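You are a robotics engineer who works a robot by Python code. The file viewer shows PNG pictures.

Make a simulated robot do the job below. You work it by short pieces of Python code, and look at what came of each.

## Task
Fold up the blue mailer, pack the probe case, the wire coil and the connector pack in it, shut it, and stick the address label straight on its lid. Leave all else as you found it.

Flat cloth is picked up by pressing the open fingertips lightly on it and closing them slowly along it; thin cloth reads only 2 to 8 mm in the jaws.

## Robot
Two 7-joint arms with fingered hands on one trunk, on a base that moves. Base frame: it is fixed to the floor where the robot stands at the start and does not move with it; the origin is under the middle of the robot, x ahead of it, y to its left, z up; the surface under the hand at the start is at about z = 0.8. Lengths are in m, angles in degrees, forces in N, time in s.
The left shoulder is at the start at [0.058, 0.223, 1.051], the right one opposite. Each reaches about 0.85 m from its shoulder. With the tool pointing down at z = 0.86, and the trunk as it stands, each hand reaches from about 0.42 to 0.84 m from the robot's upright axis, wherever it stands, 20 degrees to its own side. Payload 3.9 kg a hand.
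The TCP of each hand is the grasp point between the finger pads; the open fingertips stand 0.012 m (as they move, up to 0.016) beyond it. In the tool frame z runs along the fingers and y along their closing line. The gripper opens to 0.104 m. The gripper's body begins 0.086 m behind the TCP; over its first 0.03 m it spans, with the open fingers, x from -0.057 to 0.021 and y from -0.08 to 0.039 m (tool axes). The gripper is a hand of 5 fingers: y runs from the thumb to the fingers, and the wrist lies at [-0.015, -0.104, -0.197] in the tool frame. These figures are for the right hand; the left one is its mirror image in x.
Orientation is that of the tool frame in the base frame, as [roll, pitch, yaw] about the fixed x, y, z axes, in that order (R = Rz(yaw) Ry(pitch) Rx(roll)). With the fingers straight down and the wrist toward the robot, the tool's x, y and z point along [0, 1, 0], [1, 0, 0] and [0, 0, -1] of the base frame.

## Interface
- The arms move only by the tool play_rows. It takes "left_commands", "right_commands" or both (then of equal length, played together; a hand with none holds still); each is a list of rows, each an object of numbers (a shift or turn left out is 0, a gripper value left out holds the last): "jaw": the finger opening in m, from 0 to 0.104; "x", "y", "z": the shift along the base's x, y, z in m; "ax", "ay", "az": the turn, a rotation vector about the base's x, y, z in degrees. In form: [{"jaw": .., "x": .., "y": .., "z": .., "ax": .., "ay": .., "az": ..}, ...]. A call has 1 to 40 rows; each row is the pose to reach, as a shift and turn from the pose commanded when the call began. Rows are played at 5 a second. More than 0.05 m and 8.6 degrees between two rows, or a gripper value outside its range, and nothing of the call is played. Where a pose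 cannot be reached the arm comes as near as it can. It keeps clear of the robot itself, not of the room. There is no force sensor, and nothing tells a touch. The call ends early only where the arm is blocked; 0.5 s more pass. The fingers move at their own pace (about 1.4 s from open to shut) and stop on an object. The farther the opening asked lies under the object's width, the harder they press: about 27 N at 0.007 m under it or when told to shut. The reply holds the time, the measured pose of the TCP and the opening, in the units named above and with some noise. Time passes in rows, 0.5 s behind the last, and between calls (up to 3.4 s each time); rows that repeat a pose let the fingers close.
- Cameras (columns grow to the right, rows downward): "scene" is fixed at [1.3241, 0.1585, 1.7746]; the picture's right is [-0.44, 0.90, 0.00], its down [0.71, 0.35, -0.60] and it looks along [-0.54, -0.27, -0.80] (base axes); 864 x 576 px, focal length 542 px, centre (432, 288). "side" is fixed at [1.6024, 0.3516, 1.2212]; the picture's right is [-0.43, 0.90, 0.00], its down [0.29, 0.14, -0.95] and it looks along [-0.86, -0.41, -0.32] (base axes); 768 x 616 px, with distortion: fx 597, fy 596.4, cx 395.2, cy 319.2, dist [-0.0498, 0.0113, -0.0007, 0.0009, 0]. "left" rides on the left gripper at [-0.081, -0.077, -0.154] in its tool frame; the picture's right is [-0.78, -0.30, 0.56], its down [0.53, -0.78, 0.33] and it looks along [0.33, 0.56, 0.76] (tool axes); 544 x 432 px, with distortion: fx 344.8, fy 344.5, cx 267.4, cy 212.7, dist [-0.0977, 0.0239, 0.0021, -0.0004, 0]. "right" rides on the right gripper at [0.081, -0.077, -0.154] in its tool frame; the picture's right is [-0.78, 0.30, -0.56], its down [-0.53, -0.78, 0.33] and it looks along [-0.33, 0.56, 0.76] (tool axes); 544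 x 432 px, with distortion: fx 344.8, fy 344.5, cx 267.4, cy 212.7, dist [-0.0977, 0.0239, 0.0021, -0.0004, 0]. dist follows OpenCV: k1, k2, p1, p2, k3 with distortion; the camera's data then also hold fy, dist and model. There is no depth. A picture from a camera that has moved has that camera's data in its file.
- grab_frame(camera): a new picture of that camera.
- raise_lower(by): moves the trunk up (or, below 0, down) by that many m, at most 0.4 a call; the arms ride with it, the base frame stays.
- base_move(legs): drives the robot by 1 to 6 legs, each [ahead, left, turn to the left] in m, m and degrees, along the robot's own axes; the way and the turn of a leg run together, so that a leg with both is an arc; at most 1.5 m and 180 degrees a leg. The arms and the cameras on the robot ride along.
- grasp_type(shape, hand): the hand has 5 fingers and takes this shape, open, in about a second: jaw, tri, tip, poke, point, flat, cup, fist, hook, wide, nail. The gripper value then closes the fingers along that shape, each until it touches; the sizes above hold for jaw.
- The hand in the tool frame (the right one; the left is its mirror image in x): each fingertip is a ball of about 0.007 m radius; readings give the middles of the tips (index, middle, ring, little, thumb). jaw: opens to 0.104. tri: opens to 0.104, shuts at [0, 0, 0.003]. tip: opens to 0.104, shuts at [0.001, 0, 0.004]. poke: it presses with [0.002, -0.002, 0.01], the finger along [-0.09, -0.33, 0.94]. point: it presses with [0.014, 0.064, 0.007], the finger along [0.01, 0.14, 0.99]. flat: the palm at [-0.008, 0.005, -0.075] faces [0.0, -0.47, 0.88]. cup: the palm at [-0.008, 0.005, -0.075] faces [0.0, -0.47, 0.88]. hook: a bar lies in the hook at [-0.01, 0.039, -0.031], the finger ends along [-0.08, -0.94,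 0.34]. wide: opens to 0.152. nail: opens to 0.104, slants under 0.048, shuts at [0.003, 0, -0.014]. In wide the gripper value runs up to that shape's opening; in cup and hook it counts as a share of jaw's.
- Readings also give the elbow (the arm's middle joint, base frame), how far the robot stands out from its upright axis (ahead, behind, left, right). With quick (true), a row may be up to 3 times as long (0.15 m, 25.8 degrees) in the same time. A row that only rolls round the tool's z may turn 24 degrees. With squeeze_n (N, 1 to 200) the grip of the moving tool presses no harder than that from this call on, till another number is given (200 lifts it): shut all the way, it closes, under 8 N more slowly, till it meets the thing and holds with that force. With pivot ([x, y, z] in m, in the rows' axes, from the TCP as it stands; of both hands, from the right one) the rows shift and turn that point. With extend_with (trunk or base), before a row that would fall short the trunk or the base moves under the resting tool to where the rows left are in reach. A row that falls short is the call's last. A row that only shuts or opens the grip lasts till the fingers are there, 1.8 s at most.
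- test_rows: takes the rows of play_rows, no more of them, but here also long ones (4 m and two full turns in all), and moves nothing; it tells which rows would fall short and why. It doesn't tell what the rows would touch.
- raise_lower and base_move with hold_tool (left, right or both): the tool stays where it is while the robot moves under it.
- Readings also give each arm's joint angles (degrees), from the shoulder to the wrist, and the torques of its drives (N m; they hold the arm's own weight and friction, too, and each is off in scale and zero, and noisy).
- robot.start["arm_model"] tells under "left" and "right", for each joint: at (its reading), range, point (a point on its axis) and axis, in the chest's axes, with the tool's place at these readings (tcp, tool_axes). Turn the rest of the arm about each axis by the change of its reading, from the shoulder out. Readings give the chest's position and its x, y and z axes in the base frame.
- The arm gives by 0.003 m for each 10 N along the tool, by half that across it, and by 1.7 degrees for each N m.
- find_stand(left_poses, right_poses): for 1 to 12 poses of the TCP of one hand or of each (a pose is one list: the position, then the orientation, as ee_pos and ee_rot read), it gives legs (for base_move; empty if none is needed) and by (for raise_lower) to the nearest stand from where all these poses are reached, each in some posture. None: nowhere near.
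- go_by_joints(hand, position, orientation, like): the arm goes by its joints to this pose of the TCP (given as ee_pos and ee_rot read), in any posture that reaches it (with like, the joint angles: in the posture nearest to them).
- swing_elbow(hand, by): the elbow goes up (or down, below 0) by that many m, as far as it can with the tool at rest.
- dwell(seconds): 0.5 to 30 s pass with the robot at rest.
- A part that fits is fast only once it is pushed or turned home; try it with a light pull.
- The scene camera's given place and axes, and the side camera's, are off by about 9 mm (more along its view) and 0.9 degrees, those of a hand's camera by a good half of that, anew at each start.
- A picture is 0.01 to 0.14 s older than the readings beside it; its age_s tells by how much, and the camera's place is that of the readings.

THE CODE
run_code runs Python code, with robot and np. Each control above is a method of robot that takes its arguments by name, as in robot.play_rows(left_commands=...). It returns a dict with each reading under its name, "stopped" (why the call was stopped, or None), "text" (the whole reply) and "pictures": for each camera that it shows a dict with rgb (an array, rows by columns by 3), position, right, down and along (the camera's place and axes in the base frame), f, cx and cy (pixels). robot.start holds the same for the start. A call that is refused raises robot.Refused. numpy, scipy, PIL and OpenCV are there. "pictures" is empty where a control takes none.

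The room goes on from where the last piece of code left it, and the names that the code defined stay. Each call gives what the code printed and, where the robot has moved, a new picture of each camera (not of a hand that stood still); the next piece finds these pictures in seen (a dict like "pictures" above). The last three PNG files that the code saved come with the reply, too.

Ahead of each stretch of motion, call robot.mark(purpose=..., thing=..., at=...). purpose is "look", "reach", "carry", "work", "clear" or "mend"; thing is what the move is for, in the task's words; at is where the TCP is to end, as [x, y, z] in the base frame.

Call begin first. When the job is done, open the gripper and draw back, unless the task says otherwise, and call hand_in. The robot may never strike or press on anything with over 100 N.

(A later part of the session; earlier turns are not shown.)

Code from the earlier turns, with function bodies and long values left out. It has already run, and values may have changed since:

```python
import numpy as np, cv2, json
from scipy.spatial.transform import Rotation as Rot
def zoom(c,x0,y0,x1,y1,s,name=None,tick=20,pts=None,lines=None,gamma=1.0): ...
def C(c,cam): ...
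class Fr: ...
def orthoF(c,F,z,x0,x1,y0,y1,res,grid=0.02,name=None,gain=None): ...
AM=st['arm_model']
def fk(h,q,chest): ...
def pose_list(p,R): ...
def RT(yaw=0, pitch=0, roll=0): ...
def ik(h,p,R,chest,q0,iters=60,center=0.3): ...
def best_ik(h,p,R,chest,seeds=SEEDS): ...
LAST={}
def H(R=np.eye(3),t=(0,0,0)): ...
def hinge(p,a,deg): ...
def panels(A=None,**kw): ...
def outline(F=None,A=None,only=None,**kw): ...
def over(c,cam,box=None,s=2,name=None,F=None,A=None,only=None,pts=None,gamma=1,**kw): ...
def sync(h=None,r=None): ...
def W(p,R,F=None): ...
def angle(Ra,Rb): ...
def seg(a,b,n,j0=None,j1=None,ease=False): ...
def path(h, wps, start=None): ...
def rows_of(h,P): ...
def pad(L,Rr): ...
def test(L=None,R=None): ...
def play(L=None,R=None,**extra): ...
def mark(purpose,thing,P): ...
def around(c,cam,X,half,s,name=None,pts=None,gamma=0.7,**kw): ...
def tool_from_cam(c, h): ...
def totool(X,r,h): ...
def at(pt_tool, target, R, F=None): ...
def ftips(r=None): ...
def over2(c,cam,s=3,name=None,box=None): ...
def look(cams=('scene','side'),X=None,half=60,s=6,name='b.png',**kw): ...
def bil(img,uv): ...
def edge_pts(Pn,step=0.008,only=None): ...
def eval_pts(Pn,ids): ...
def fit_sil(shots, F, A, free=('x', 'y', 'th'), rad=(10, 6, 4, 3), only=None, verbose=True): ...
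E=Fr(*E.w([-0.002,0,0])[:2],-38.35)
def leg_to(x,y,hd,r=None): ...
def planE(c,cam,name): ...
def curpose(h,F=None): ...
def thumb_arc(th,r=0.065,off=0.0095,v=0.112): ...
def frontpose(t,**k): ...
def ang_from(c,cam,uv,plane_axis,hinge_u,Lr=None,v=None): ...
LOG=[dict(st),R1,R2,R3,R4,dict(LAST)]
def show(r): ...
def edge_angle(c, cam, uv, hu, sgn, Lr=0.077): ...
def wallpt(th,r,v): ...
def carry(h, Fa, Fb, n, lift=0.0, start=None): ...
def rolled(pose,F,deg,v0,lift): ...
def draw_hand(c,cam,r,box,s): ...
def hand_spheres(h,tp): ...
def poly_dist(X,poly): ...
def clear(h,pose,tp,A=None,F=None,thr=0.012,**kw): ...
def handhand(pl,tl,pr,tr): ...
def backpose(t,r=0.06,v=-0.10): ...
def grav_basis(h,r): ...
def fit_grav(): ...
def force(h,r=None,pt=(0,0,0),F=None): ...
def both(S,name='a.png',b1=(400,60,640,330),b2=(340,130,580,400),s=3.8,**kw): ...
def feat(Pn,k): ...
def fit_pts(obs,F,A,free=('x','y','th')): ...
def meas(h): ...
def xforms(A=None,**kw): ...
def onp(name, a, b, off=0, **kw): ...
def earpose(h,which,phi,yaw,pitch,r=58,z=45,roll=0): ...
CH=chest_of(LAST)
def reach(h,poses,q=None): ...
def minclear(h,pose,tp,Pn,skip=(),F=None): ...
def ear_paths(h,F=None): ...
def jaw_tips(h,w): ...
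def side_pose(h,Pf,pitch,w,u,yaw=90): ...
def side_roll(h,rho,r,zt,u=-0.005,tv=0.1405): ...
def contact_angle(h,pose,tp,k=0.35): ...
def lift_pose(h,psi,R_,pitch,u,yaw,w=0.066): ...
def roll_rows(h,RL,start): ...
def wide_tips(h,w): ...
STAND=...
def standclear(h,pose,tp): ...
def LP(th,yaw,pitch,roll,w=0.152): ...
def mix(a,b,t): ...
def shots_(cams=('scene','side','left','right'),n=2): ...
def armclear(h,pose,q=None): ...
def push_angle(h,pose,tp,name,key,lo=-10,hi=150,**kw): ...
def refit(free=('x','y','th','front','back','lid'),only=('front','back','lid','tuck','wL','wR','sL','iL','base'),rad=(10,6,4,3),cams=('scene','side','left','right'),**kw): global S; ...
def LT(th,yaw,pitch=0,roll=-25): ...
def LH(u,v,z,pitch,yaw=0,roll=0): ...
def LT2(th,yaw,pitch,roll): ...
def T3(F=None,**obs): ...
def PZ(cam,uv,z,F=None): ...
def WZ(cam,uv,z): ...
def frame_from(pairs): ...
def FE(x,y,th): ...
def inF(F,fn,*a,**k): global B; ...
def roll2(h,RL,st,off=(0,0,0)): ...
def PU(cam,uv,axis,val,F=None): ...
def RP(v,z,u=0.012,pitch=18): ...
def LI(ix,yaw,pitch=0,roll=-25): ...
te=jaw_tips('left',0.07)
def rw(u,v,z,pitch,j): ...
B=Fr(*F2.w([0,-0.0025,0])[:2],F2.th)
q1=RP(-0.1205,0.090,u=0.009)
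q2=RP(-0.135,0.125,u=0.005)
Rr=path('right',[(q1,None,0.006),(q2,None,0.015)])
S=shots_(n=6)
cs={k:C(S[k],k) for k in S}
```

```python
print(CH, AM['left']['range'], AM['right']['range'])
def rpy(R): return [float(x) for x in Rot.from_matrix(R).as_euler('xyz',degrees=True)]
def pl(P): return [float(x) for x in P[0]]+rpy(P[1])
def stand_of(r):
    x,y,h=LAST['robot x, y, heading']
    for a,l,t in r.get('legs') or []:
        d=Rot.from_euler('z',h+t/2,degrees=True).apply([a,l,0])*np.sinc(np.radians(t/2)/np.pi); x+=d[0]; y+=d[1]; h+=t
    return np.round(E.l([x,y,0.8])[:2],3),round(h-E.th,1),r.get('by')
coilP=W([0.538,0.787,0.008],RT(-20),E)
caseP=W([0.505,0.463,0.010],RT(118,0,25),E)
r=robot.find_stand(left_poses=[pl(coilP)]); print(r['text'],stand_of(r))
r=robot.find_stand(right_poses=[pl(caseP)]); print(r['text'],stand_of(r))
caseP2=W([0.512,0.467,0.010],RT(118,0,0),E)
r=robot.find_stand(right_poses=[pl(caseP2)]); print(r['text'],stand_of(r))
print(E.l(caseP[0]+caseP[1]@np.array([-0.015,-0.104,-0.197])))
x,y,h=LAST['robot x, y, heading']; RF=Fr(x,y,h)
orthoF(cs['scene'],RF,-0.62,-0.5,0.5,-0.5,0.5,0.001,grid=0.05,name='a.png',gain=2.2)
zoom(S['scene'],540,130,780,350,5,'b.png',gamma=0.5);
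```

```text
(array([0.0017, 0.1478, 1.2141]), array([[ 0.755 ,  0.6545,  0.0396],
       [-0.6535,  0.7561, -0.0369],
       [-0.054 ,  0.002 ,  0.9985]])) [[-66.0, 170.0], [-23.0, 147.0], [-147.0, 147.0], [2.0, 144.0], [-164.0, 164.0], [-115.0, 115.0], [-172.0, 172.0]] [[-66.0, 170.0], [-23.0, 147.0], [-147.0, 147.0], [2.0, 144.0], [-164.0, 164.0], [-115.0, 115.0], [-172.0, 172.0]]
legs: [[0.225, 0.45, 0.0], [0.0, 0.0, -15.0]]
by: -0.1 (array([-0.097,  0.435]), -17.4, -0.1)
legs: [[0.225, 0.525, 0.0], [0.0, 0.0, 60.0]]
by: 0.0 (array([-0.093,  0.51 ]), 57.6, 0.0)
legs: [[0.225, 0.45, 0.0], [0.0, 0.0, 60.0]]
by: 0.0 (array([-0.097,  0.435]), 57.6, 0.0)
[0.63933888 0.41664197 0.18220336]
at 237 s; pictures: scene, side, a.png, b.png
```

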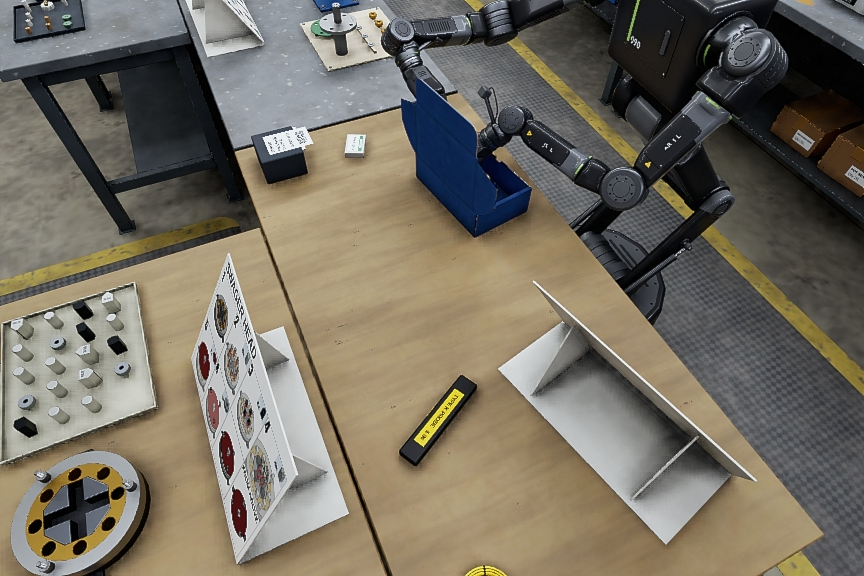

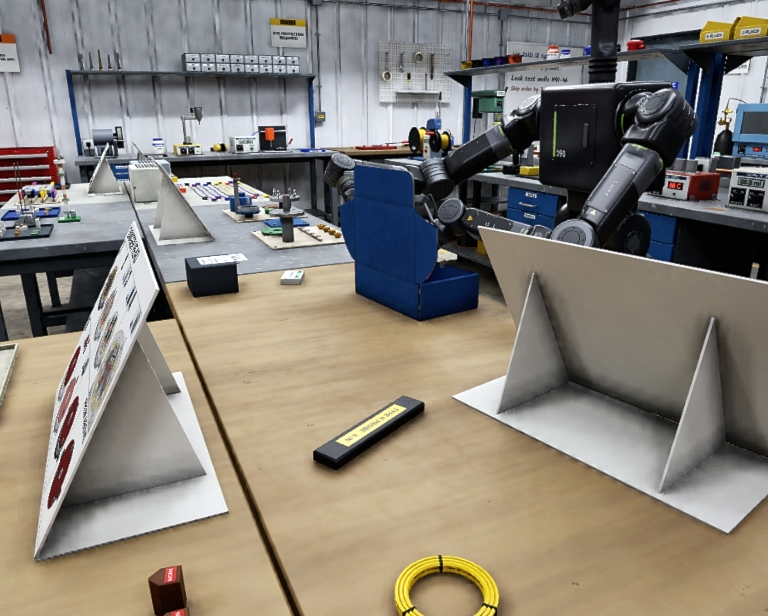

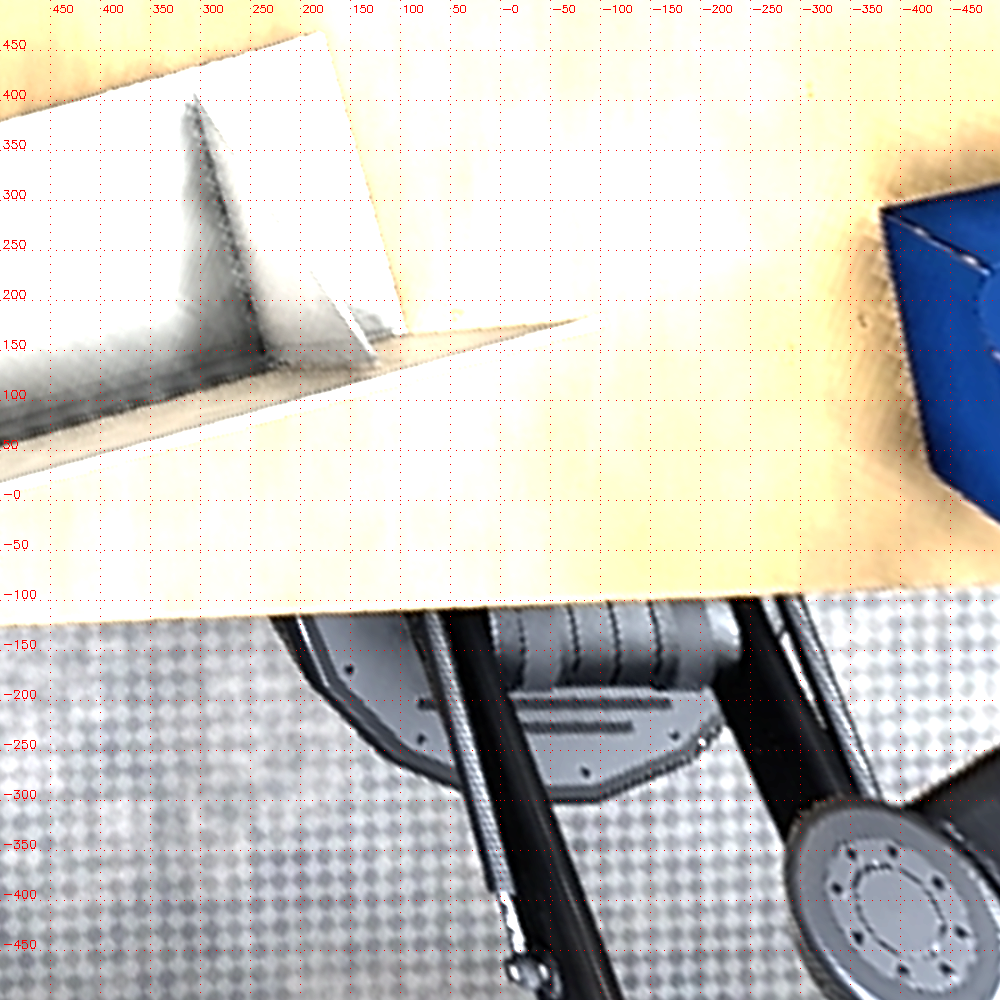

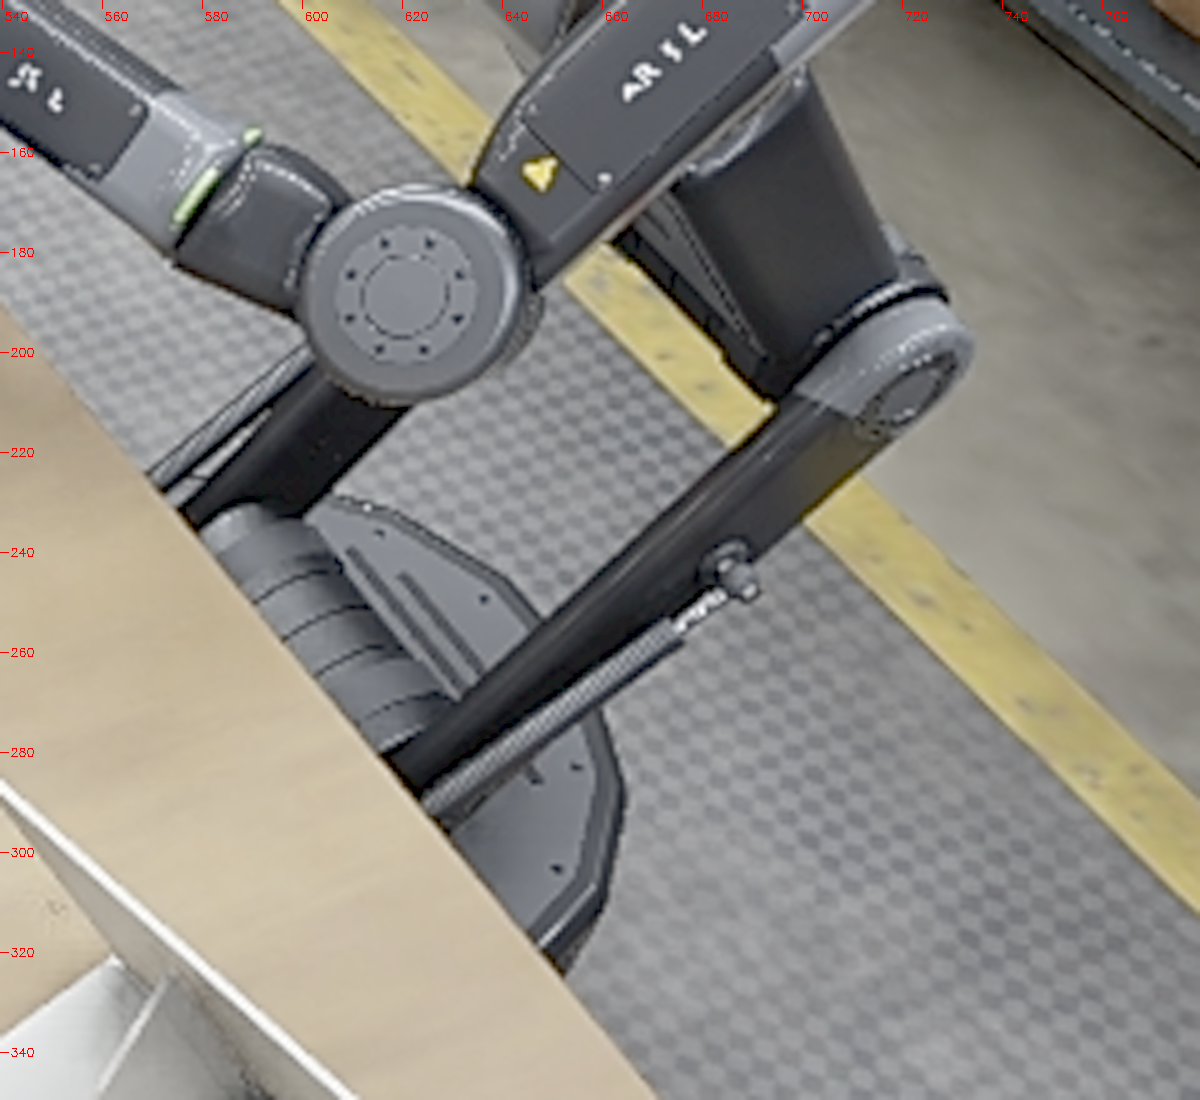

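```python
for p in [(0.8,0.0,0.1),(0.95,0.1,0.1),(1.2,0.3,0.1),(0.6,1.1,0.1),(0.9,1.0,0.1)]:
    r=robot.find_stand(left_poses=[pl(W(p,RT(0),E))]); print(p,r['text'].replace('\n',' '),stand_of(r) if r.get('legs') is not None else None)
def chest_of(r): return (np.array(r['chest position']),np.array(r['chest axes']).T)
def swivel(h,pts):
    s,e,w=pts[1],pts[3],pts[5]; a=(w-s)/np.linalg.norm(w-s); d=e-s-a*((e-s)@a); dn=np.array([0,0,-1.])-a*(-a[2]); dn/=np.linalg.norm(dn); out=np.cross(a,dn)*(1 if h=='left' else -1)
    return np.degrees(np.arctan2(d@out,d@dn)),np.linalg.norm(w-s),np.linalg.norm(d)
for h in('left','right'):
    print(h,[(round(swivel(h,fk(h,r[h+'_joint angles'],chest_of(r))[2])[0]),round(swivel(h,fk(h,r[h+'_joint angles'],chest_of(r))[2])[1],2)) for r in LOG[::2]])
pts=fk('left',LAST['left_joint angles'],chest_of(LAST))[2]; print(np.round(E.l(pts),3), np.linalg.norm(pts[3]-pts[1]),np.linalg.norm(pts[5]-pts[3]))
```

```text
(0.8, 0.0, 0.1) legs: None by: None None
(0.95, 0.1, 0.1) legs: None by: None None
(1.2, 0.3, 0.1) legs: None by: None None
(0.6, 1.1, 0.1) legs: [[0.225, 1.2, 0.0], [0.0, 0.0, -15.0]] by: -0.2 (array([-0.065,  1.184]), -17.4, -0.2)
(0.9, 1.0, 0.1) legs: None by: None None
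left [(56, np.float64(0.36)), (60, np.float64(0.46)), (60, np.float64(0.47)), (24, np.float64(0.38)), (29, np.float64(0.47)), (46, np.float64(0.29)), (53, np.float64(0.3)), (44, np.float64(0.33)), (67, np.float64(0.34)), (67, np.float64(0.34)), (67, np.float64(0.34)), (67, np.float64(0.34)), (66, np.float64(0.5)), (64, np.float64(0.51)), (61, np.float64(0.53)), (67, np.float64(0.36)), (67, np.float64(0.36)), (67, np.float64(0.36)), (67, np.float64(0.48)), (66, np.float64(0.49)), (79, np.float64(0.42)), (42, np.float64(0.33)), (42, np.float64(0.37)), (43, np.float64(0.37)), (43, np.float64(0.39)), (48, np.float64(0.47)), (48, np.float64(0.47)), (48, np.float64(0.47)), (48, np.float64(0.47)), (48, np.float64(0.47)), (48, np.float64(0.47)), (39, np.float64(0.5)), (40, np.float64(0.49))]
right [(50, np.float64(0.43)), (1, np.float64(0.3)), (12, np.float64(0.33)), (44, np.float64(0.58)), (57, np.float64(0.56)), (58, np.float64(0.55)), (36, np.float64(0.59)), (46, np.float64(0.52)), (47, np.float64(0.52)), (36, np.float64(0.33)), (73, np.float64(0.4)), (40, np.float64(0.34)), (40, np.float64(0.34)), (40, np.float64(0.33)), (40, np.float64(0.33)), (40, np.float64(0.33)), (41, np.float64(0.36)), (41, np.float64(0.36)), (41, np.float64(0.36)), (41, np.float64(0.36)), (53, np.float64(0.57)), (48, np.float64(0.35)), (47, np.float64(0.36)), (47, np.float64(0.36)), (47, np.float64(0.36)), (51, np.float64(0.47)), (52, np.float64(0.55)), (55, np.float64(0.54)), (46, np.float64(0.56)), (45, np.float64(0.57)), (44, np.float64(0.57)), (46, np.float64(0.57)), (45, np.float64(0.57))]
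[[-0.283  0.159  0.408]
 [-0.28   0.228  0.408]
 [-0.219  0.23   0.33 ]
 [-0.072  0.215  0.154]
 [-0.024  0.129  0.155]
 [ 0.052 -0.059  0.191]
 [ 0.09  -0.076  0.154]] 0.32820112233912335 0.3030794106625094
at 237 s; pictures: scene, side
```

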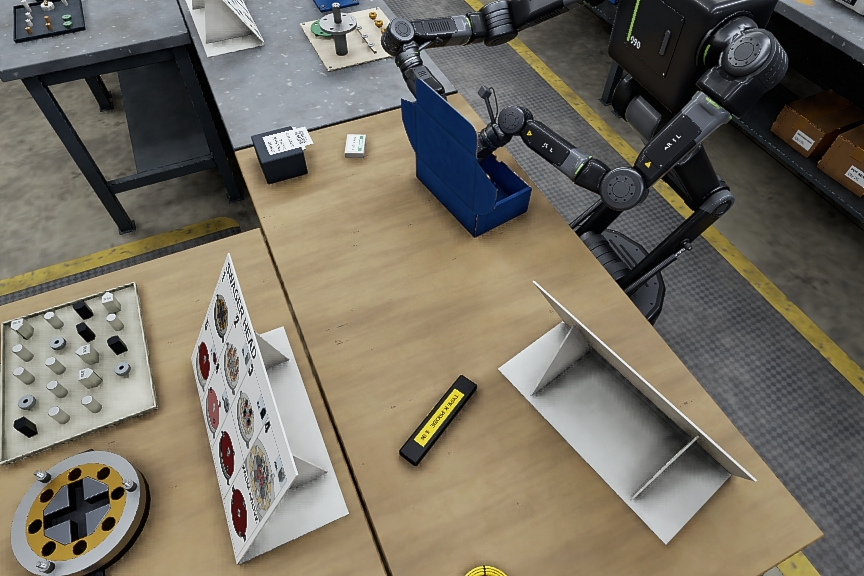

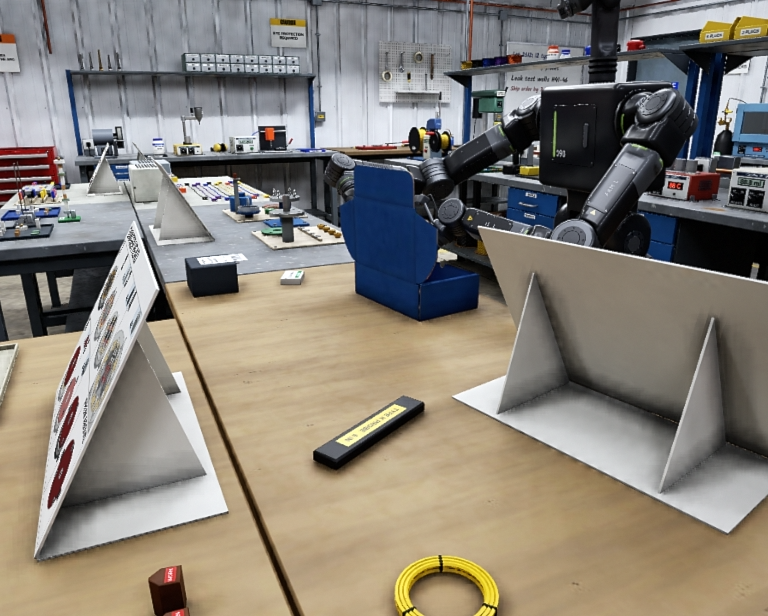

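```python
STAND=[np.array([[0.1746,0.3765,0.004],[0.3546,0.4197,0.004],[0.259,0.825,0.004],[0.080,0.786,0.004]]),
       np.array([[0.186,0.379,0.0],[0.3162,0.4083,0.2635],[0.221,0.816,0.2635],[0.091,0.787,0.0]])]
print(PZ('scene',(756,481),0.2635,E))
x,y,h=LAST['robot x, y, heading']; RF0=Fr(x,y,h); c=chest_of(LAST); CHL=(RF0.l(c[0]),RF0.R.T@c[1]); print(CHL)
def chestE(x,y,hd,dz=0):
    F=FE(x,y,hd); return (F.w(CHL[0]+[0,0,dz]),F.R@CHL[1])
WR={'right':np.array([-0.015,-0.104,-0.197]),'left':np.array([0.015,-0.104,-0.197])}
def elbow_at(h,s,w,sw):
    d=np.linalg.norm(w-s); a=(w-s)/d; l1,l2=0.328,0.303
    t=(l1*l1-l2*l2+d*d)/(2*d); rr=np.sqrt(max(l1*l1-t*t,0)); dn=np.array([0,0,-1.])+a*a[2]; dn/=np.linalg.norm(dn); out=np.cross(a,dn)*(1 if h=='left' else -1)
    return s+a*t+rr*(np.cos(np.radians(sw))*dn+np.sin(np.radians(sw))*out),d
def boxpolys(**kw): return [E.l(B.w(p)) for k,p in panels(**kw).items() if k in('lid','tuck','wL','wR','back','front','sL','sR')]
def armgap(h,pose,ch,sws=(30,50,70),polys=None):
    s=E.l(fk(h,LAST[h+'_joint angles'],ch)[2][1]); w=E.l(pose[0]+pose[1]@WR[h]); gs=gb=gt=9
    bp=polys or boxpolys()
    for sw in sws:
        e,d=elbow_at(h,s,w,sw); X=np.vstack([np.linspace(s,e,8),np.linspace(e,w,12)]); rad=np.r_[[.052]*7,.062,.062,[.045]*10,.05]
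        gs=min(gs,min((poly_dist(X,p)-rad).min() for p in STAND)); gb=min(gb,min((poly_dist(X,p)-rad).min() for p in bp))
        gt=min(gt,(np.where(X[:,0]>0,X[:,2],np.hypot(X[:,0],np.maximum(X[:,2],0)))-rad).min())
    return round(d*1000),round(gs*1000),round(gb*1000),round(gt*1000)
CASE=np.array([0.5123,0.4667]); CA=27.8; ca=np.array([np.cos(np.radians(CA)),np.sin(np.radians(CA))]); COIL=np.array([0.576,0.7735])
def caseG(off=0,roll=0,z=0.013): return W([*(CASE+ca*off),z],RT(CA+90,0,roll),E)
def coilG(yaw,z=0.011,roll=0,pitch=0):
    d=np.array([np.cos(np.radians(yaw)),np.sin(np.radians(yaw))]); return W([*(COIL-d*0.0403),z],RT(yaw,pitch,roll),E)
for x0 in(-0.2,-0.15):
  for hd in(-10,0,10,20,35):
    print('x0',x0,'hd',hd)
    print('  R',[(y0,armgap('right',caseG(-0.012,-15),chestE(x0,y0,hd))) for y0 in(0.42,0.48,0.54,0.6,0.66)])
    print('  L',[(y0,armgap('left',coilG(-20),chestE(x0,y0,hd))[:2]) for y0 in(0.6,0.66,0.72,0.78,0.84)])
```

```text
[220.4 816.3 263.5]
(array([ 2.28009091e-02, -3.98174578e-04,  4.13600000e-01]), array([[ 0.99840059,  0.00146729,  0.05680228],
       [-0.00135336,  0.99995205, -0.00275328],
       [-0.0568    ,  0.0027    ,  0.9984    ]]))
x0 -0.2 hd -10
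  R [(0.42, (749, 51, 128, 157)), (0.48, (740, 36, 152, 157)), (0.54, (735, 20, 177, 157)), (0.6, (735, 4, 203, 157)), (0.66, (740, -12, 225, 157))]
  L [(0.6, (590, 21)), (0.66, (591, 44)), (0.72, (599, 61)), (0.78, (612, 71)), (0.84, (631, 61))]
x0 -0.2 hd 0
  R [(0.42, (713, 52, 125, 157)), (0.48, (704, 37, 150, 157)), (0.54, (699, 19, 176, 157)), (0.6, (700, 0, 202, 157)), (0.66, (706, -18, 229, 157))]
  L [(0.6, (627, -10)), (0.66, (630, 5)), (0.72, (638, 21)), (0.78, (652, 41)), (0.84, (671, 58))]
x0 -0.2 hd 10
  R [(0.42, (678, 52, 128, 157)), (0.48, (669, 34, 153, 157)), (0.54, (665, 15, 179, 157)), (0.6, (667, -3, 205, 157)), (0.66, (674, -20, 233, 157))]
  L [(0.6, (667, -18)), (0.66, (670, 1)), (0.72, (678, 21)), (0.78, (692, 38)), (0.84, (710, 55))]
x0 -0.2 hd 20
  R [(0.42, (643, 48, 134, 157)), (0.48, (635, 30, 160, 157)), (0.54, (633, 11, 186, 157)), (0.6, (637, -8, 213, 157)), (0.66, (646, -24, 240, 157))]
  L [(0.6, (707, -18)), (0.66, (710, -2)), (0.72, (717, 16)), (0.78, (730, 34)), (0.84, (747, 51))]
x0 -0.2 hd 35
  R [(0.42, (598, 71, 53, 157)), (0.48, (593, 52, 70, 155)), (0.54, (594, 27, 98, 157)), (0.6, (602, 1, 138, 157)), (0.66, (615, -29, 191, 157))]
  L [(0.6, (766, -27)), (0.66, (767, -9)), (0.72, (773, 9)), (0.78, (783, 26)), (0.84, (798, 41))]
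x0 -0.15 hd -10
  R [(0.42, (703, 55, 122, 157)), (0.48, (692, 39, 147, 157)), (0.54, (687, 20, 173, 157)), (0.6, (688, 2, 199, 157)), (0.66, (693, -16, 226, 157))]
  L [(0.6, (543, 44)), (0.66, (545, 71)), (0.72, (553, 91)), (0.78, (567, 104)), (0.84, (588, 111))]
x0 -0.15 hd 0
  R [(0.42, (667, 56, 122, 157)), (0.48, (656, 38, 147, 157)), (0.54, (652, 20, 173, 157)), (0.6, (652, 2, 200, 157)), (0.66, (658, -15, 227, 157))]
  L [(0.6, (580, 32)), (0.66, (583, 54)), (0.72, (592, 71)), (0.78, (607, 80)), (0.84, (627, 76))]
x0 -0.15 hd 10
  R [(0.42, (631, 54, 127, 157)), (0.48, (621, 53, 98, 157)), (0.54, (617, 36, 114, 157)), (0.6, (619, 12, 145, 157)), (0.66, (627, -16, 197, 157))]
  L [(0.6, (619, 4)), (0.66, (623, 21)), (0.72, (632, 24)), (0.78, (646, 44)), (0.84, (666, 61))]
x0 -0.15 hd 20
  R [(0.42, (597, 84, 36, 157)), (0.48, (589, 68, 50, 150)), (0.54, (586, 46, 71, 148)), (0.6, (590, 20, 103, 152)), (0.66, (600, -8, 147, 157))]
  L [(0.6, (659, -19)), (0.66, (662, 0)), (0.72, (670, 20)), (0.78, (684, 38)), (0.84, (702, 55))]
x0 -0.15 hd 35
  R [(0.42, (552, 92, 11, 119)), (0.48, (546, 71, 27, 116)), (0.54, (548, 44, 50, 117)), (0.6, (556, 14, 87, 122)), (0.66, (570, -16, 133, 133))]
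  L [(0.6, (717, -24)), (0.66, (719, -8)), (0.72, (725, 10)), (0.78, (736, 28)), (0.84, (752, 46))]
at 237 s; pictures: none, as the robot has not moved
```

```python
def handgap(h,pose,tp,polys=None):
    p,r,n=hand_spheres(h,tp); X=E.l(pose[0]+p@pose[1].T); out=[]
    for ps in (STAND,polys or boxpolys()):
        d=np.min([poly_dist(X,q) for q in ps],0)-r; out.append(f'{n[d.argmin()]}:{d.min()*1000:.0f}')
    return out
def qchain(h,poses,ch,q):
    out=[]
    for p in poses:
        q,e,m,pts=ik(h,p[0]-ch[1]@np.array([0.009,-0.004,-0.002]),p[1],ch,q,30); out.append((round(e*1000),round(m),round(swivel(h,pts)[0])))
    return out,q
def rel(pose,F): return (F.l(pose[0]),F.R.T@pose[1])
def robotF(r=None):
    x,y,h=(r or LAST)['robot x, y, heading']; return Fr(x,y,h)
def bpath(F,legs,n=8):
    out=[]
    for a,l,t in legs:
        for s in np.linspace(0,1,n+1)[1:]:
            d=Rot.from_euler('z',F.th+t*s/2,degrees=True).apply([a*s,l*s,0])*np.sinc(np.radians(t*s/2)/np.pi); G=Fr(F.o[0]+d[0],F.o[1]+d[1],F.th+t*s); out.append(G)
        F=G
    return out
def legE(F,x,y,hd):
    G=FE(x,y,hd); t=G.th-F.th; d=Rot.from_euler('z',-(F.th+t/2),degrees=True).apply(G.o-F.o)[:2]/np.sinc(np.radians(t/2)/np.pi); return [float(d[0]),float(d[1]),float(t)],G
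def chestF(F): return (F.w(CHL[0]),F.R@CHL[1])
RF=robotF(); CH=chest_of(LAST)
t60=jaw_tips('right',0.062); tl=wide_tips('left',0.115)
restL=((0.33,0.42,0.13),RT(0,25)); restR=((0.30,-0.31,0.15),RT(55,28))
L1=W([-0.004,-0.06,0.075],RT(3,3,-28)); L2=W([-0.03,0.03,0.135],RT(0,12,-18))
Ll=path('left',[(L1,None,0.025),(L2,None,0.035),(W(*restL,RF),0.115,0.04)])
Rr=path('right',[(W([-0.04,-0.19,0.145],RT(80,22)),0.062,0.03),(W(*restR,RF),0.062,0.035)])
Ll,Rr=pad(Ll,Rr)
for a,b in zip(Ll,Rr): print(handgap('left',a,wide_tips('left',a[2] or 0.07)),handgap('right',b,t60),handhand(a,te,b,t60))
oL,qL=qchain('left',Ll,CH,LAST['left_joint angles']); oR,qR=qchain('right',Rr,CH,LAST['right_joint angles']); print(oL,np.round(qL)); print(oR,np.round(qR))
g1,G1=legE(RF,-0.30,0.33,8); g2,GA=legE(G1,-0.15,0.47,20); print(g1,g2)
for G in bpath(RF,[g1,g2],6):
    print(np.round(E.l(G.o)[:2],2),handgap('left',W(*restL,G),tl),armgap('left',W(*restL,G),chestF(G)),handgap('right',W(*restR,G),t60),armgap('right',W(*restR,G),chestF(G)))
g0,_=legE(RF,-0.15,0.47,20)
for G in bpath(RF,[g0],10):
    print(np.round(E.l(G.o)[:2],2),handgap('left',W(*restL,G),tl),armgap('left',W(*restL,G),chestF(G)),handgap('right',W(*restR,G),t60),armgap('right',W(*restR,G),chestF(G)))
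```

```text
['palm:445', 'mid:21'] ['mid:588', 'lit:48'] Lcam-Rix:70
['palm:438', 'mid:22'] ['mid:610', 'litT:66'] Lcam-Rix:81
['palm:431', 'mid:22'] ['mid:624', 'ixT:75'] Lcam-Rix:87
['lit:417', 'th:23'] ['mid:637', 'ixT:80'] Lcam-Rmid:106
['lit:403', 'thT:23'] ['ixT:651', 'midT:89'] Lcam-Rmid:127
['lit:391', 'thT:29'] ['ixT:665', 'midT:106'] Lcam-Rmid:150
['lit:379', 'thT:39'] ['ixT:681', 'ringT:127'] Lcam-Rmid:176
['litT:341', 'thT:39'] ['ixT:698', 'ringT:152'] Lcam-Rmid:216
['litT:309', 'thT:40'] ['ixT:716', 'ringT:179'] Lcam-Rix:258
['litT:278', 'thT:43'] ['ixT:716', 'ringT:179'] Lcam-Rix:288
['litT:249', 'mid:64'] ['ixT:716', 'ringT:179'] Lcam-Rix:318
['litT:223', 'ixT:78'] ['ixT:716', 'ringT:179'] Lcam-Rix:351
['litT:200', 'ixT:101'] ['ixT:716', 'ringT:179'] Lcam-Rix:384
['litT:181', 'ixT:131'] ['ixT:716', 'ringT:179'] Lcam-Rix:418
['ringT:165', 'ixT:163'] ['ixT:716', 'ringT:179'] Lcam-Rix:453
['ringT:155', 'ixT:198'] ['ixT:716', 'ringT:179'] Lcam-Rix:488
['ringT:154', 'ixT:233'] ['ixT:716', 'ringT:179'] Lcam-Rix:524
['ringT:157', 'ixT:269'] ['ixT:716', 'ringT:179'] Lcam-Rix:561
['ringT:161', 'ixT:305'] ['ixT:716', 'ringT:179'] Lcam-Rix:597
[(0, 27, 41), (0, 28, 42), (0, 29, 44), (0, 32, 45), (0, 27, 47), (0, 22, 48), (0, 17, 49), (0, 17, 50), (0, 14, 52), (0, 9, 55), (0, 4, 59), (0, 0, 66), (14, 0, 72), (22, 0, 84), (23, 0, 101), (18, 0, 121), (7, 0, 134), (0, 2, 139), (0, 6, 139)] [ 37. 115. -90. 138. -54. -36. 137.]
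[(0, 25, 56), (0, 30, 59), (0, 35, 61), (0, 40, 63), (0, 40, 64), (0, 33, 63), (0, 27, 59), (0, 22, 54), (0, 18, 50), (0, 18, 49), (0, 18, 49), (0, 18, 49), (0, 18, 49), (0, 18, 49), (0, 18, 49), (0, 18, 49), (0, 18, 49), (0, 18, 49), (0, 18, 49)] [-29.  32.  45. 126. 106. -80. -59.]
[0.056920520133306785, 0.3332107255316588, 10.449999999999996] [0.1797417590692218, 0.09973530408087795, 12.0]
[-0.33  0.05] ['ringT:149', 'ixT:365'] (266, 358, 473, 265) ['ixT:651', 'ringT:136'] (332, 763, 326, 254)
[-0.32  0.11] ['midT:139', 'ixT:427'] (266, 350, 501, 268) ['ixT:585', 'ringT:113'] (332, 715, 279, 243)
[-0.31  0.16] ['midT:130', 'ixT:491'] (266, 343, 534, 271) ['ixT:521', 'ringT:98'] (332, 669, 240, 232)
[-0.31  0.22] ['midT:123', 'cam:557'] (266, 338, 572, 275) ['ixT:458', 'ringT:88'] (332, 624, 214, 222)
[-0.3   0.27] ['midT:118', 'cam:607'] (266, 334, 614, 281) ['ixT:396', 'thT:80'] (332, 581, 198, 212)
[-0.3   0.33] ['ixT:121', 'cam:661'] (266, 337, 654, 288) ['ixT:337', 'thT:65'] (332, 534, 183, 205)
[-0.27  0.35] ['ixT:115', 'cam:674'] (266, 327, 654, 281) ['mid:294', 'thT:48'] (332, 493, 162, 183)
[-0.25  0.37] ['ixT:118', 'cam:688'] (266, 319, 657, 275) ['mid:250', 'litT:62'] (332, 451, 139, 163)
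[-0.22  0.4 ] ['ixT:131', 'cam:705'] (266, 313, 662, 269) ['mid:206', 'lit:40'] (332, 406, 105, 141)
[-0.2   0.42] ['ixT:151', 'cam:723'] (266, 310, 669, 265) ['mid:162', 'palm:29'] (332, 361, 62, 113)
[-0.17  0.44] ['ixT:175', 'cam:743'] (266, 310, 678, 260) ['mid:118', 'ring_:18'] (332, 316, 22, 90)
[-0.15  0.47] ['ixT:202', 'cam:764'] (266, 312, 688, 255) ['mid:75', 'wrist:6'] (332, 271, 6, 72)
[-0.31  0.04] ['midT:140', 'ixT:352'] (266, 350, 456, 259) ['ixT:654', 'ringT:125'] (332, 760, 319, 245)
[-0.29  0.08] ['midT:120', 'ixT:403'] (266, 333, 469, 255) ['ixT:591', 'ringT:93'] (332, 709, 263, 221)
[-0.26  0.13] ['midT:103', 'ixT:458'] (266, 317, 487, 251) ['ixT:529', 'thT:76'] (332, 657, 214, 199)
[-0.24  0.18] ['midT:88', 'cam:495'] (266, 303, 510, 249) ['ixT:468', 'thT:48'] (332, 605, 175, 179)
[-0.22  0.22] ['midT:74', 'cam:533'] (266, 290, 535, 248) ['ixT:404', 'thT:45'] (332, 555, 151, 161)
[-0.2   0.27] ['midT:63', 'cam:574'] (266, 280, 558, 248) ['ixT:339', 'litT:34'] (332, 503, 128, 141)
[-0.19  0.32] ['ixT:61', 'cam:619'] (266, 274, 585, 248) ['ixT:273', 'litT:0'] (332, 452, 87, 118)
[-0.17  0.37] ['ixT:94', 'cam:665'] (266, 278, 616, 250) ['ixT:208', 'palm:0'] (332, 399, 49, 99)
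[-0.16  0.42] ['ixT:145', 'cam:714'] (266, 291, 651, 252) ['mid:142', 'heel:5'] (332, 338, 13, 83)
[-0.15  0.47] ['ixT:202', 'cam:764'] (266, 312, 688, 255) ['mid:75', 'wrist:6'] (332, 271, 6, 72)
at 237 s; pictures: none, as the robot has not moved
```

```python
restL=((0.385,0.37,0.125),RT(5,55)); restR=((0.36,-0.325,0.135),RT(5,55))
L1=W([-0.004,-0.06,0.075],RT(3,3,-28)); L2=W([-0.015,0.03,0.135],RT(0,22,-16)); L3=W((0.45,0.20,0.14),RT(5,48,-4),RF)
Ll=path('left',[(L1,None,0.025),(L2,None,0.035),(L3,0.09,0.04),(W(*restL,RF),0.115,0.04)])
Rr=path('right',[(W([-0.04,-0.19,0.145],RT(70,24)),0.062,0.03),(W((0.42,-0.30,0.15),RT(35,42),RF),0.062,0.035),(W(*restR,RF),0.062,0.035)])
Ll,Rr=pad(Ll,Rr)
for a,b in zip(Ll,Rr): print(handgap('left',a,wide_tips('left',a[2] or 0.07)),armgap('left',a,CH),handgap('right',b,t60),handhand(a,te,b,t60))
oL,qL=qchain('left',Ll,CH,LAST['left_joint angles']); oR,qR=qchain('right',Rr,CH,LAST['right_joint angles']); print(oL,np.round(qL)); print(oR,np.round(qR))
g1,G1=legE(RF,-0.33,0.45,14); g2,GA=legE(G1,-0.15,0.485,20); print(g1,g2)
for G in bpath(RF,[g1,g2],5):
    print(np.round(E.l(G.o)[:2],2),handgap('left',W(*restL,G),tl),armgap('left',W(*restL,G),chestF(G)),handgap('right',W(*restR,G),t60),armgap('right',W(*restR,G),chestF(G)))
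st=W(*restR,GA); print(E.l(st[0]))
m1=W([0.40,0.31,0.13],RT(45,35,-5),E); m2=W([0.485,0.41,0.10],RT(90,10,-14),E); m3=caseG(-0.012,-15,0.065); m4=caseG(-0.012,-15,0.0135)
RA=path('right',[(m1,None,0.03),(m2,None,0.03),(m3,None,0.03),(m4,None,0.02)],start=st)
o,qA=qchain('right',RA,chestF(GA),qR)
for b,x in zip(RA,o): print(np.round(E.l(b[0]),3),handgap('right',b,t60),armgap('right',b,chestF(GA)),armgap('right',b,chestF(GA),sws=(x[2],)),x)
print(np.round(qA))
```

```text
['palm:445', 'mid:21'] (489, 253, 82, 106) ['mid:582', 'lit:43'] Lpalm-Rmid:65
['palm:438', 'mid:22'] (475, 248, 92, 106) ['mid:598', 'litT:53'] Lcam-Rix:83
['palm:431', 'mid:22'] (463, 245, 101, 106) ['mid:614', 'litT:63'] Lcam-Rix:95
['lit:417', 'th:26'] (441, 240, 112, 105) ['ixT:625', 'litT:77'] Lcam-Rix:114
['lit:404', 'thT:28'] (420, 237, 124, 104) ['ixT:636', 'ixT:84'] Lcam-Rix:132
['lit:392', 'thT:33'] (399, 235, 135, 105) ['ixT:647', 'ixT:90'] Lcam-Rix:151
['lit:378', 'thT:41'] (380, 233, 146, 106) ['ixT:659', 'ixT:97'] Lcam-Rix:169
['litT:343', 'thT:31'] (355, 232, 156, 114) ['ixT:671', 'ixT:104'] Lcam-Rix:202
['litT:312', 'thT:29'] (332, 238, 160, 126) ['ixT:683', 'ixT:114'] Lcam-Rix:239
['litT:282', 'thT:20'] (313, 249, 162, 138) ['ixT:697', 'ixT:125'] Lcam-Rix:278
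['litT:254', 'thT:42'] (298, 267, 169, 161) ['ixT:705', 'ixT:131'] Lcam-Rix:314
['litT:228', 'ixT:60'] (288, 291, 182, 175) ['ixT:713', 'ixT:139'] Lcam-Rcam:331
['litT:205', 'ixT:82'] (284, 325, 199, 167) ['ixT:721', 'ixT:147'] Lcam-Rcam:349
['ringT:186', 'ixT:109'] (279, 324, 224, 166) ['ixT:730', 'ixT:156'] Lcam-Rcam:365
['ringT:168', 'ixT:143'] (279, 317, 252, 167) ['cam:729', 'ixT:167'] Lcam-Rcam:382
['ringT:157', 'ixT:177'] (284, 314, 281, 168) ['cam:729', 'ixT:167'] Lcam-Rcam:412
['ringT:153', 'ixT:212'] (294, 314, 311, 170) ['cam:729', 'ixT:167'] Lcam-Rcam:443
['midT:154', 'ixT:248'] (308, 315, 343, 172) ['cam:729', 'ixT:167'] Lcam-Rcam:475
[(0, 27, 41), (0, 28, 42), (0, 29, 44), (0, 32, 45), (0, 27, 45), (0, 23, 42), (0, 21, 35), (0, 23, 28), (0, 18, 25), (0, 14, 25), (0, 11, 27), (0, 9, 33), (0, 8, 42), (0, 7, 53), (0, 8, 67), (0, 9, 85), (0, 11, 107), (0, 14, 132)] [-32.  85. -31. 130. -74. -75. 133.]
[(0, 27, 54), (0, 33, 57), (0, 38, 57), (0, 43, 56), (0, 47, 55), (0, 42, 53), (0, 36, 51), (0, 31, 48), (0, 27, 45), (0, 23, 41), (0, 20, 37), (0, 17, 33), (0, 15, 32), (0, 14, 34), (0, 13, 36), (0, 13, 37), (0, 13, 38), (0, 13, 38)] [-36.  -0.  33. 131. 101. -30. -78.]
[0.0565996180926407, 0.45328306040191435, 16.449999999999996] [0.18245122104194292, -0.019164996178604992, 6.0]
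[-0.33  0.09] ['midT:138', 'cam:349'] (308, 301, 429, 179) ['ixT:626', 'ixT:93'] (304, 707, 261, 194)
[-0.32  0.18] ['midT:129', 'cam:440'] (308, 294, 522, 189) ['ixT:515', 'thT:54'] (304, 609, 221, 174)
[-0.32  0.27] ['midT:125', 'cam:537'] (308, 291, 618, 205) ['ixT:405', 'thT:25'] (304, 515, 187, 160)
[-0.32  0.36] ['ixT:132', 'cam:637'] (308, 295, 692, 225) ['ixT:296', 'thT:49'] (304, 428, 160, 150)
[-0.33  0.45] ['ixT:195', 'cam:736'] (308, 326, 771, 251) ['ixT:196', 'litT:114'] (304, 353, 168, 144)
[-0.29  0.46] ['thT:182', 'cam:727'] (308, 302, 755, 228) ['ixT:164', 'litT:90'] (304, 317, 139, 125)
[-0.26  0.46] ['thT:171', 'cam:720'] (308, 279, 739, 205) ['ixT:134', 'lit:82'] (304, 284, 117, 114)
[-0.22  0.47] ['thT:166', 'cam:714'] (308, 257, 724, 183) ['ixT:108', 'lit:77'] (304, 253, 106, 113)
[-0.19  0.48] ['thT:163', 'cam:711'] (308, 237, 711, 163) ['ixT:91', 'palm:79'] (304, 224, 107, 109)
[-0.15  0.49] ['thT:162', 'cam:709'] (308, 219, 699, 145) ['ix:83', 'ring_:79'] (304, 191, 92, 105)
[0.29944589 0.30272715 0.135     ]
[0.325 0.305 0.134] ['ix:86', 'wrist:54'] (313, 189, 54, 103) (313, 189, 54, 112) (0, 14, 39)
[0.35  0.306 0.133] ['ix:93', 'wrist:18'] (327, 188, 18, 94) (327, 188, 18, 108) (0, 17, 39)
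[0.375 0.308 0.131] ['ix:103', 'wrist:-7'] (347, 188, -7, 68) (347, 188, -7, 84) (0, 21, 38)
[0.4  0.31 0.13] ['palm:114', 'wrist:7'] (372, 189, -13, 58) (372, 189, -9, 78) (0, 27, 39)
[0.412 0.324 0.126] ['palm:111', 'wrist:33'] (389, 180, -15, 62) (389, 180, -10, 84) (0, 30, 40)
[0.424 0.339 0.121] ['palm:111', 'wrist:63'] (406, 171, -18, 68) (406, 171, -12, 95) (0, 34, 42)
[0.436 0.353 0.117] ['cam:111', 'wrist:94'] (424, 162, -18, 76) (424, 162, -12, 105) (0, 39, 43)
[0.449 0.367 0.113] ['cam:106', 'wrist:126'] (444, 153, -17, 85) (444, 153, -13, 118) (0, 44, 45)
[0.461 0.381 0.109] ['cam:103', 'cam:151'] (465, 147, -14, 95) (465, 147, -10, 130) (0, 49, 46)
[0.473 0.396 0.104] ['cam:101', 'cam:171'] (486, 135, -11, 107) (486, 144, -9, 145) (0, 47, 48)
[0.485 0.41  0.1  ] ['cam:102', 'cam:193'] (508, 123, -12, 121) (508, 137, -11, 159) (0, 44, 49)
[0.489 0.423 0.091] ['cam:106', 'cam:206'] (524, 112, -12, 129) (524, 129, -12, 169) (0, 42, 51)
[0.493 0.436 0.083] ['cam:112', 'cam:221'] (540, 100, 0, 138) (540, 120, -1, 179) (0, 40, 53)
[0.498 0.448 0.074] ['cam:120', 'cam:239'] (556, 86, 20, 147) (556, 109, 18, 189) (0, 39, 55)
[0.502 0.461 0.065] ['cam:128', 'cam:257'] (572, 71, 45, 159) (572, 96, 44, 200) (0, 37, 57)
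[0.502 0.461 0.048] ['cam:134', 'cam:257'] (577, 70, 47, 155) (577, 95, 44, 192) (0, 39, 59)
[0.502 0.461 0.031] ['ix:129', 'cam:257'] (582, 68, 50, 152) (582, 94, 46, 175) (0, 41, 60)
[0.502 0.461 0.013] ['ix:123', 'cam:257'] (588, 66, 51, 150) (588, 92, 49, 158) (0, 42, 60)
[  53.   34.  -47.   55.   93.  -73. -101.]
at 237 s; pictures: none, as the robot has not moved
```

```python
def byw(h,w,R,F=None): return at(WR[h],w,R,F or E)
def casepts(pose,off=-0.012,roll=-15,z=0.0135):
    g=caseG(off,roll,z); P=np.array([[*(CASE+ca*a+np.array([-ca[1],ca[0]])*b),zz] for a in np.linspace(-0.098,0.098,9) for b in(-0.0195,0.0195) for zz in(0,0.016)])
    return pose[0]+((E.w(P)-g[0])@g[1])@pose[1].T
def ptsgap(Xw,polys=None):
    X=E.l(Xw); return [round(1000*min(poly_dist(X,q).min() for q in ps)) for ps in(STAND,polys or boxpolys())]+[round(X[:,2].min()*1000)]
for A_ in[(-0.15,0.52,20),(-0.16,0.55,24)]:
    GA=FE(*A_); st=W(*restR,GA); print(A_,np.round(E.l(st[0]+st[1]@WR['right']),3))
    m1=byw('right',[0.20,0.275,0.235],RT(15,48,0)); m2=byw('right',[0.37,0.31,0.285],RT(55,25,-8)); m3=caseG(-0.012,-15,0.075); m4=caseG(-0.012,-15,0.0135)
    RA=path('right',[(m1,None,0.03),(m2,None,0.03),(m3,None,0.03),(m4,None,0.03)],start=st)
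    o,qA=qchain('right',RA,chestF(GA),qR)
    for b,x in zip(RA,o): print(np.round(E.l(b[0]),3),handgap('right',b,t60),armgap('right',b,chestF(GA),sws=(25,45,65)),x,ptsgap(casepts(b)))
```

```text
(-0.15, 0.52, 20) [0.105 0.231 0.163]
[0.326 0.34  0.146] ['ix:54', 'wrist:103'] (297, 150, 103, 105) (0, 11, 37) [8, 189, 106]
[0.352 0.342 0.158] ['palm:58', 'wrist:97'] (294, 135, 97, 102) (0, 10, 30) [29, 204, 116]
[0.378 0.343 0.169] ['palm:60', 'wrist:97'] (294, 120, 97, 89) (0, 10, 22) [49, 221, 127]
[0.405 0.345 0.18 ] ['cam:59', 'wrist:103'] (298, 105, 88, 65) (0, 11, 17) [70, 239, 138]
[0.415 0.361 0.176] ['cam:52', 'wrist:101'] (310, 98, 76, 53) (0, 13, 22) [78, 264, 137]
[0.425 0.376 0.172] ['cam:44', 'wrist:104'] (324, 91, 64, 47) (0, 16, 26) [86, 288, 135]
[0.435 0.392 0.167] ['cam:35', 'wrist:112'] (339, 84, 52, 48) (0, 19, 30) [94, 311, 133]
[0.445 0.407 0.163] ['cam:25', 'wrist:126'] (357, 76, 43, 53) (0, 23, 34) [102, 333, 130]
[0.455 0.422 0.158] ['cam:14', 'wrist:144'] (377, 68, 34, 59) (0, 28, 37) [111, 353, 127]
[0.465 0.438 0.154] ['cam:2', 'wrist:167'] (398, 63, 28, 68) (0, 33, 40) [120, 370, 123]
[0.475 0.453 0.15 ] ['cam:-7', 'wrist:193'] (422, 64, 24, 78) (0, 38, 42) [129, 385, 119]
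[0.478 0.454 0.141] ['cam:5', 'wrist:200'] (439, 73, 21, 84) (0, 42, 44) [132, 378, 114]
[0.481 0.455 0.133] ['cam:21', 'wrist:211'] (457, 77, 19, 91) (0, 47, 46) [123, 371, 109]
[0.484 0.456 0.125] ['cam:36', 'wrist:223'] (474, 80, 13, 98) (0, 51, 47) [115, 365, 104]
[0.487 0.457 0.116] ['cam:52', 'cam:229'] (491, 80, 9, 106) (0, 50, 48) [107, 360, 98]
[0.49  0.458 0.108] ['cam:67', 'cam:229'] (508, 78, 9, 115) (0, 47, 50) [101, 356, 90]
[0.493 0.458 0.1  ] ['cam:82', 'cam:232'] (524, 75, 15, 124) (0, 43, 51) [97, 353, 82]
[0.496 0.459 0.092] ['cam:97', 'cam:238'] (539, 70, 25, 133) (0, 40, 54) [95, 351, 75]
[0.499 0.46  0.083] ['cam:111', 'cam:247'] (554, 62, 40, 144) (0, 38, 56) [90, 350, 68]
[0.502 0.461 0.075] ['cam:125', 'cam:257'] (568, 54, 57, 154) (0, 35, 59) [86, 351, 62]
[0.502 0.461 0.055] ['cam:132', 'cam:257'] (573, 52, 57, 150) (0, 38, 61) [74, 356, 41]
[0.502 0.461 0.034] ['ix:130', 'cam:257'] (579, 50, 58, 146) (0, 39, 62) [67, 362, 20]
[0.502 0.461 0.013] ['ix:123', 'cam:257'] (586, 47, 62, 144) (0, 41, 63) [65, 368, 0]
(-0.16, 0.55, 24) [0.115 0.279 0.163]
[0.322 0.389 0.144] ['ix:8', 'wrist:130'] (301, 121, 130, 102) (0, 12, 38) [11, 227, 104]
[0.343 0.378 0.153] ['palm:23', 'wrist:121'] (299, 117, 121, 101) (0, 12, 37) [26, 227, 112]
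[0.363 0.367 0.162] ['palm:36', 'wrist:112'] (300, 113, 112, 97) (0, 12, 32) [41, 229, 121]
[0.384 0.356 0.171] ['palm:50', 'wrist:106'] (302, 109, 106, 83) (0, 12, 27) [55, 233, 129]
[0.405 0.345 0.18 ] ['cam:59', 'wrist:103'] (307, 105, 98, 66) (0, 13, 23) [70, 239, 138]
[0.415 0.361 0.176] ['cam:52', 'wrist:101'] (318, 98, 88, 55) (0, 15, 27) [78, 264, 137]
[0.425 0.376 0.172] ['cam:44', 'wrist:104'] (331, 91, 78, 48) (0, 18, 30) [86, 288, 135]
[0.435 0.392 0.167] ['cam:35', 'wrist:112'] (346, 84, 68, 49) (0, 21, 32) [94, 311, 133]
[0.445 0.407 0.163] ['cam:25', 'wrist:126'] (363, 76, 59, 54) (0, 25, 35) [102, 333, 130]
[0.455 0.422 0.158] ['cam:14', 'wrist:144'] (382, 68, 51, 61) (0, 29, 38) [111, 353, 127]
[0.465 0.438 0.154] ['cam:2', 'wrist:167'] (402, 63, 45, 69) (0, 33, 41) [120, 370, 123]
[0.475 0.453 0.15 ] ['cam:-7', 'wrist:193'] (424, 63, 41, 79) (0, 39, 43) [129, 385, 119]
[0.478 0.454 0.141] ['cam:5', 'wrist:200'] (442, 68, 38, 85) (0, 43, 45) [132, 378, 114]
[0.481 0.455 0.133] ['cam:21', 'wrist:211'] (459, 71, 36, 92) (0, 47, 47) [123, 371, 109]
[0.484 0.456 0.125] ['cam:36', 'wrist:223'] (476, 71, 29, 99) (0, 52, 48) [115, 365, 104]
[0.487 0.457 0.116] ['cam:52', 'cam:229'] (493, 70, 26, 107) (0, 48, 50) [107, 360, 98]
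[0.49  0.458 0.108] ['cam:67', 'cam:229'] (509, 67, 26, 115) (0, 45, 51) [101, 356, 90]
[0.493 0.458 0.1  ] ['cam:82', 'cam:232'] (524, 63, 31, 124) (0, 42, 53) [97, 353, 82]
[0.496 0.459 0.092] ['cam:97', 'cam:238'] (539, 56, 41, 133) (0, 39, 55) [95, 351, 75]
[0.499 0.46  0.083] ['cam:111', 'cam:247'] (553, 49, 54, 143) (0, 36, 58) [90, 350, 68]
[0.502 0.461 0.075] ['cam:125', 'cam:257'] (566, 40, 71, 153) (0, 34, 61) [86, 351, 62]
[0.502 0.461 0.055] ['cam:132', 'cam:257'] (571, 38, 71, 148) (0, 36, 63) [74, 356, 41]
[0.502 0.461 0.034] ['ix:130', 'cam:257'] (577, 35, 73, 144) (0, 38, 64) [67, 362, 20]
[0.502 0.461 0.013] ['ix:123', 'cam:257'] (584, 32, 77, 142) (0, 39, 64) [65, 368, 0]
at 237 s; pictures: none, as the robot has not moved
```

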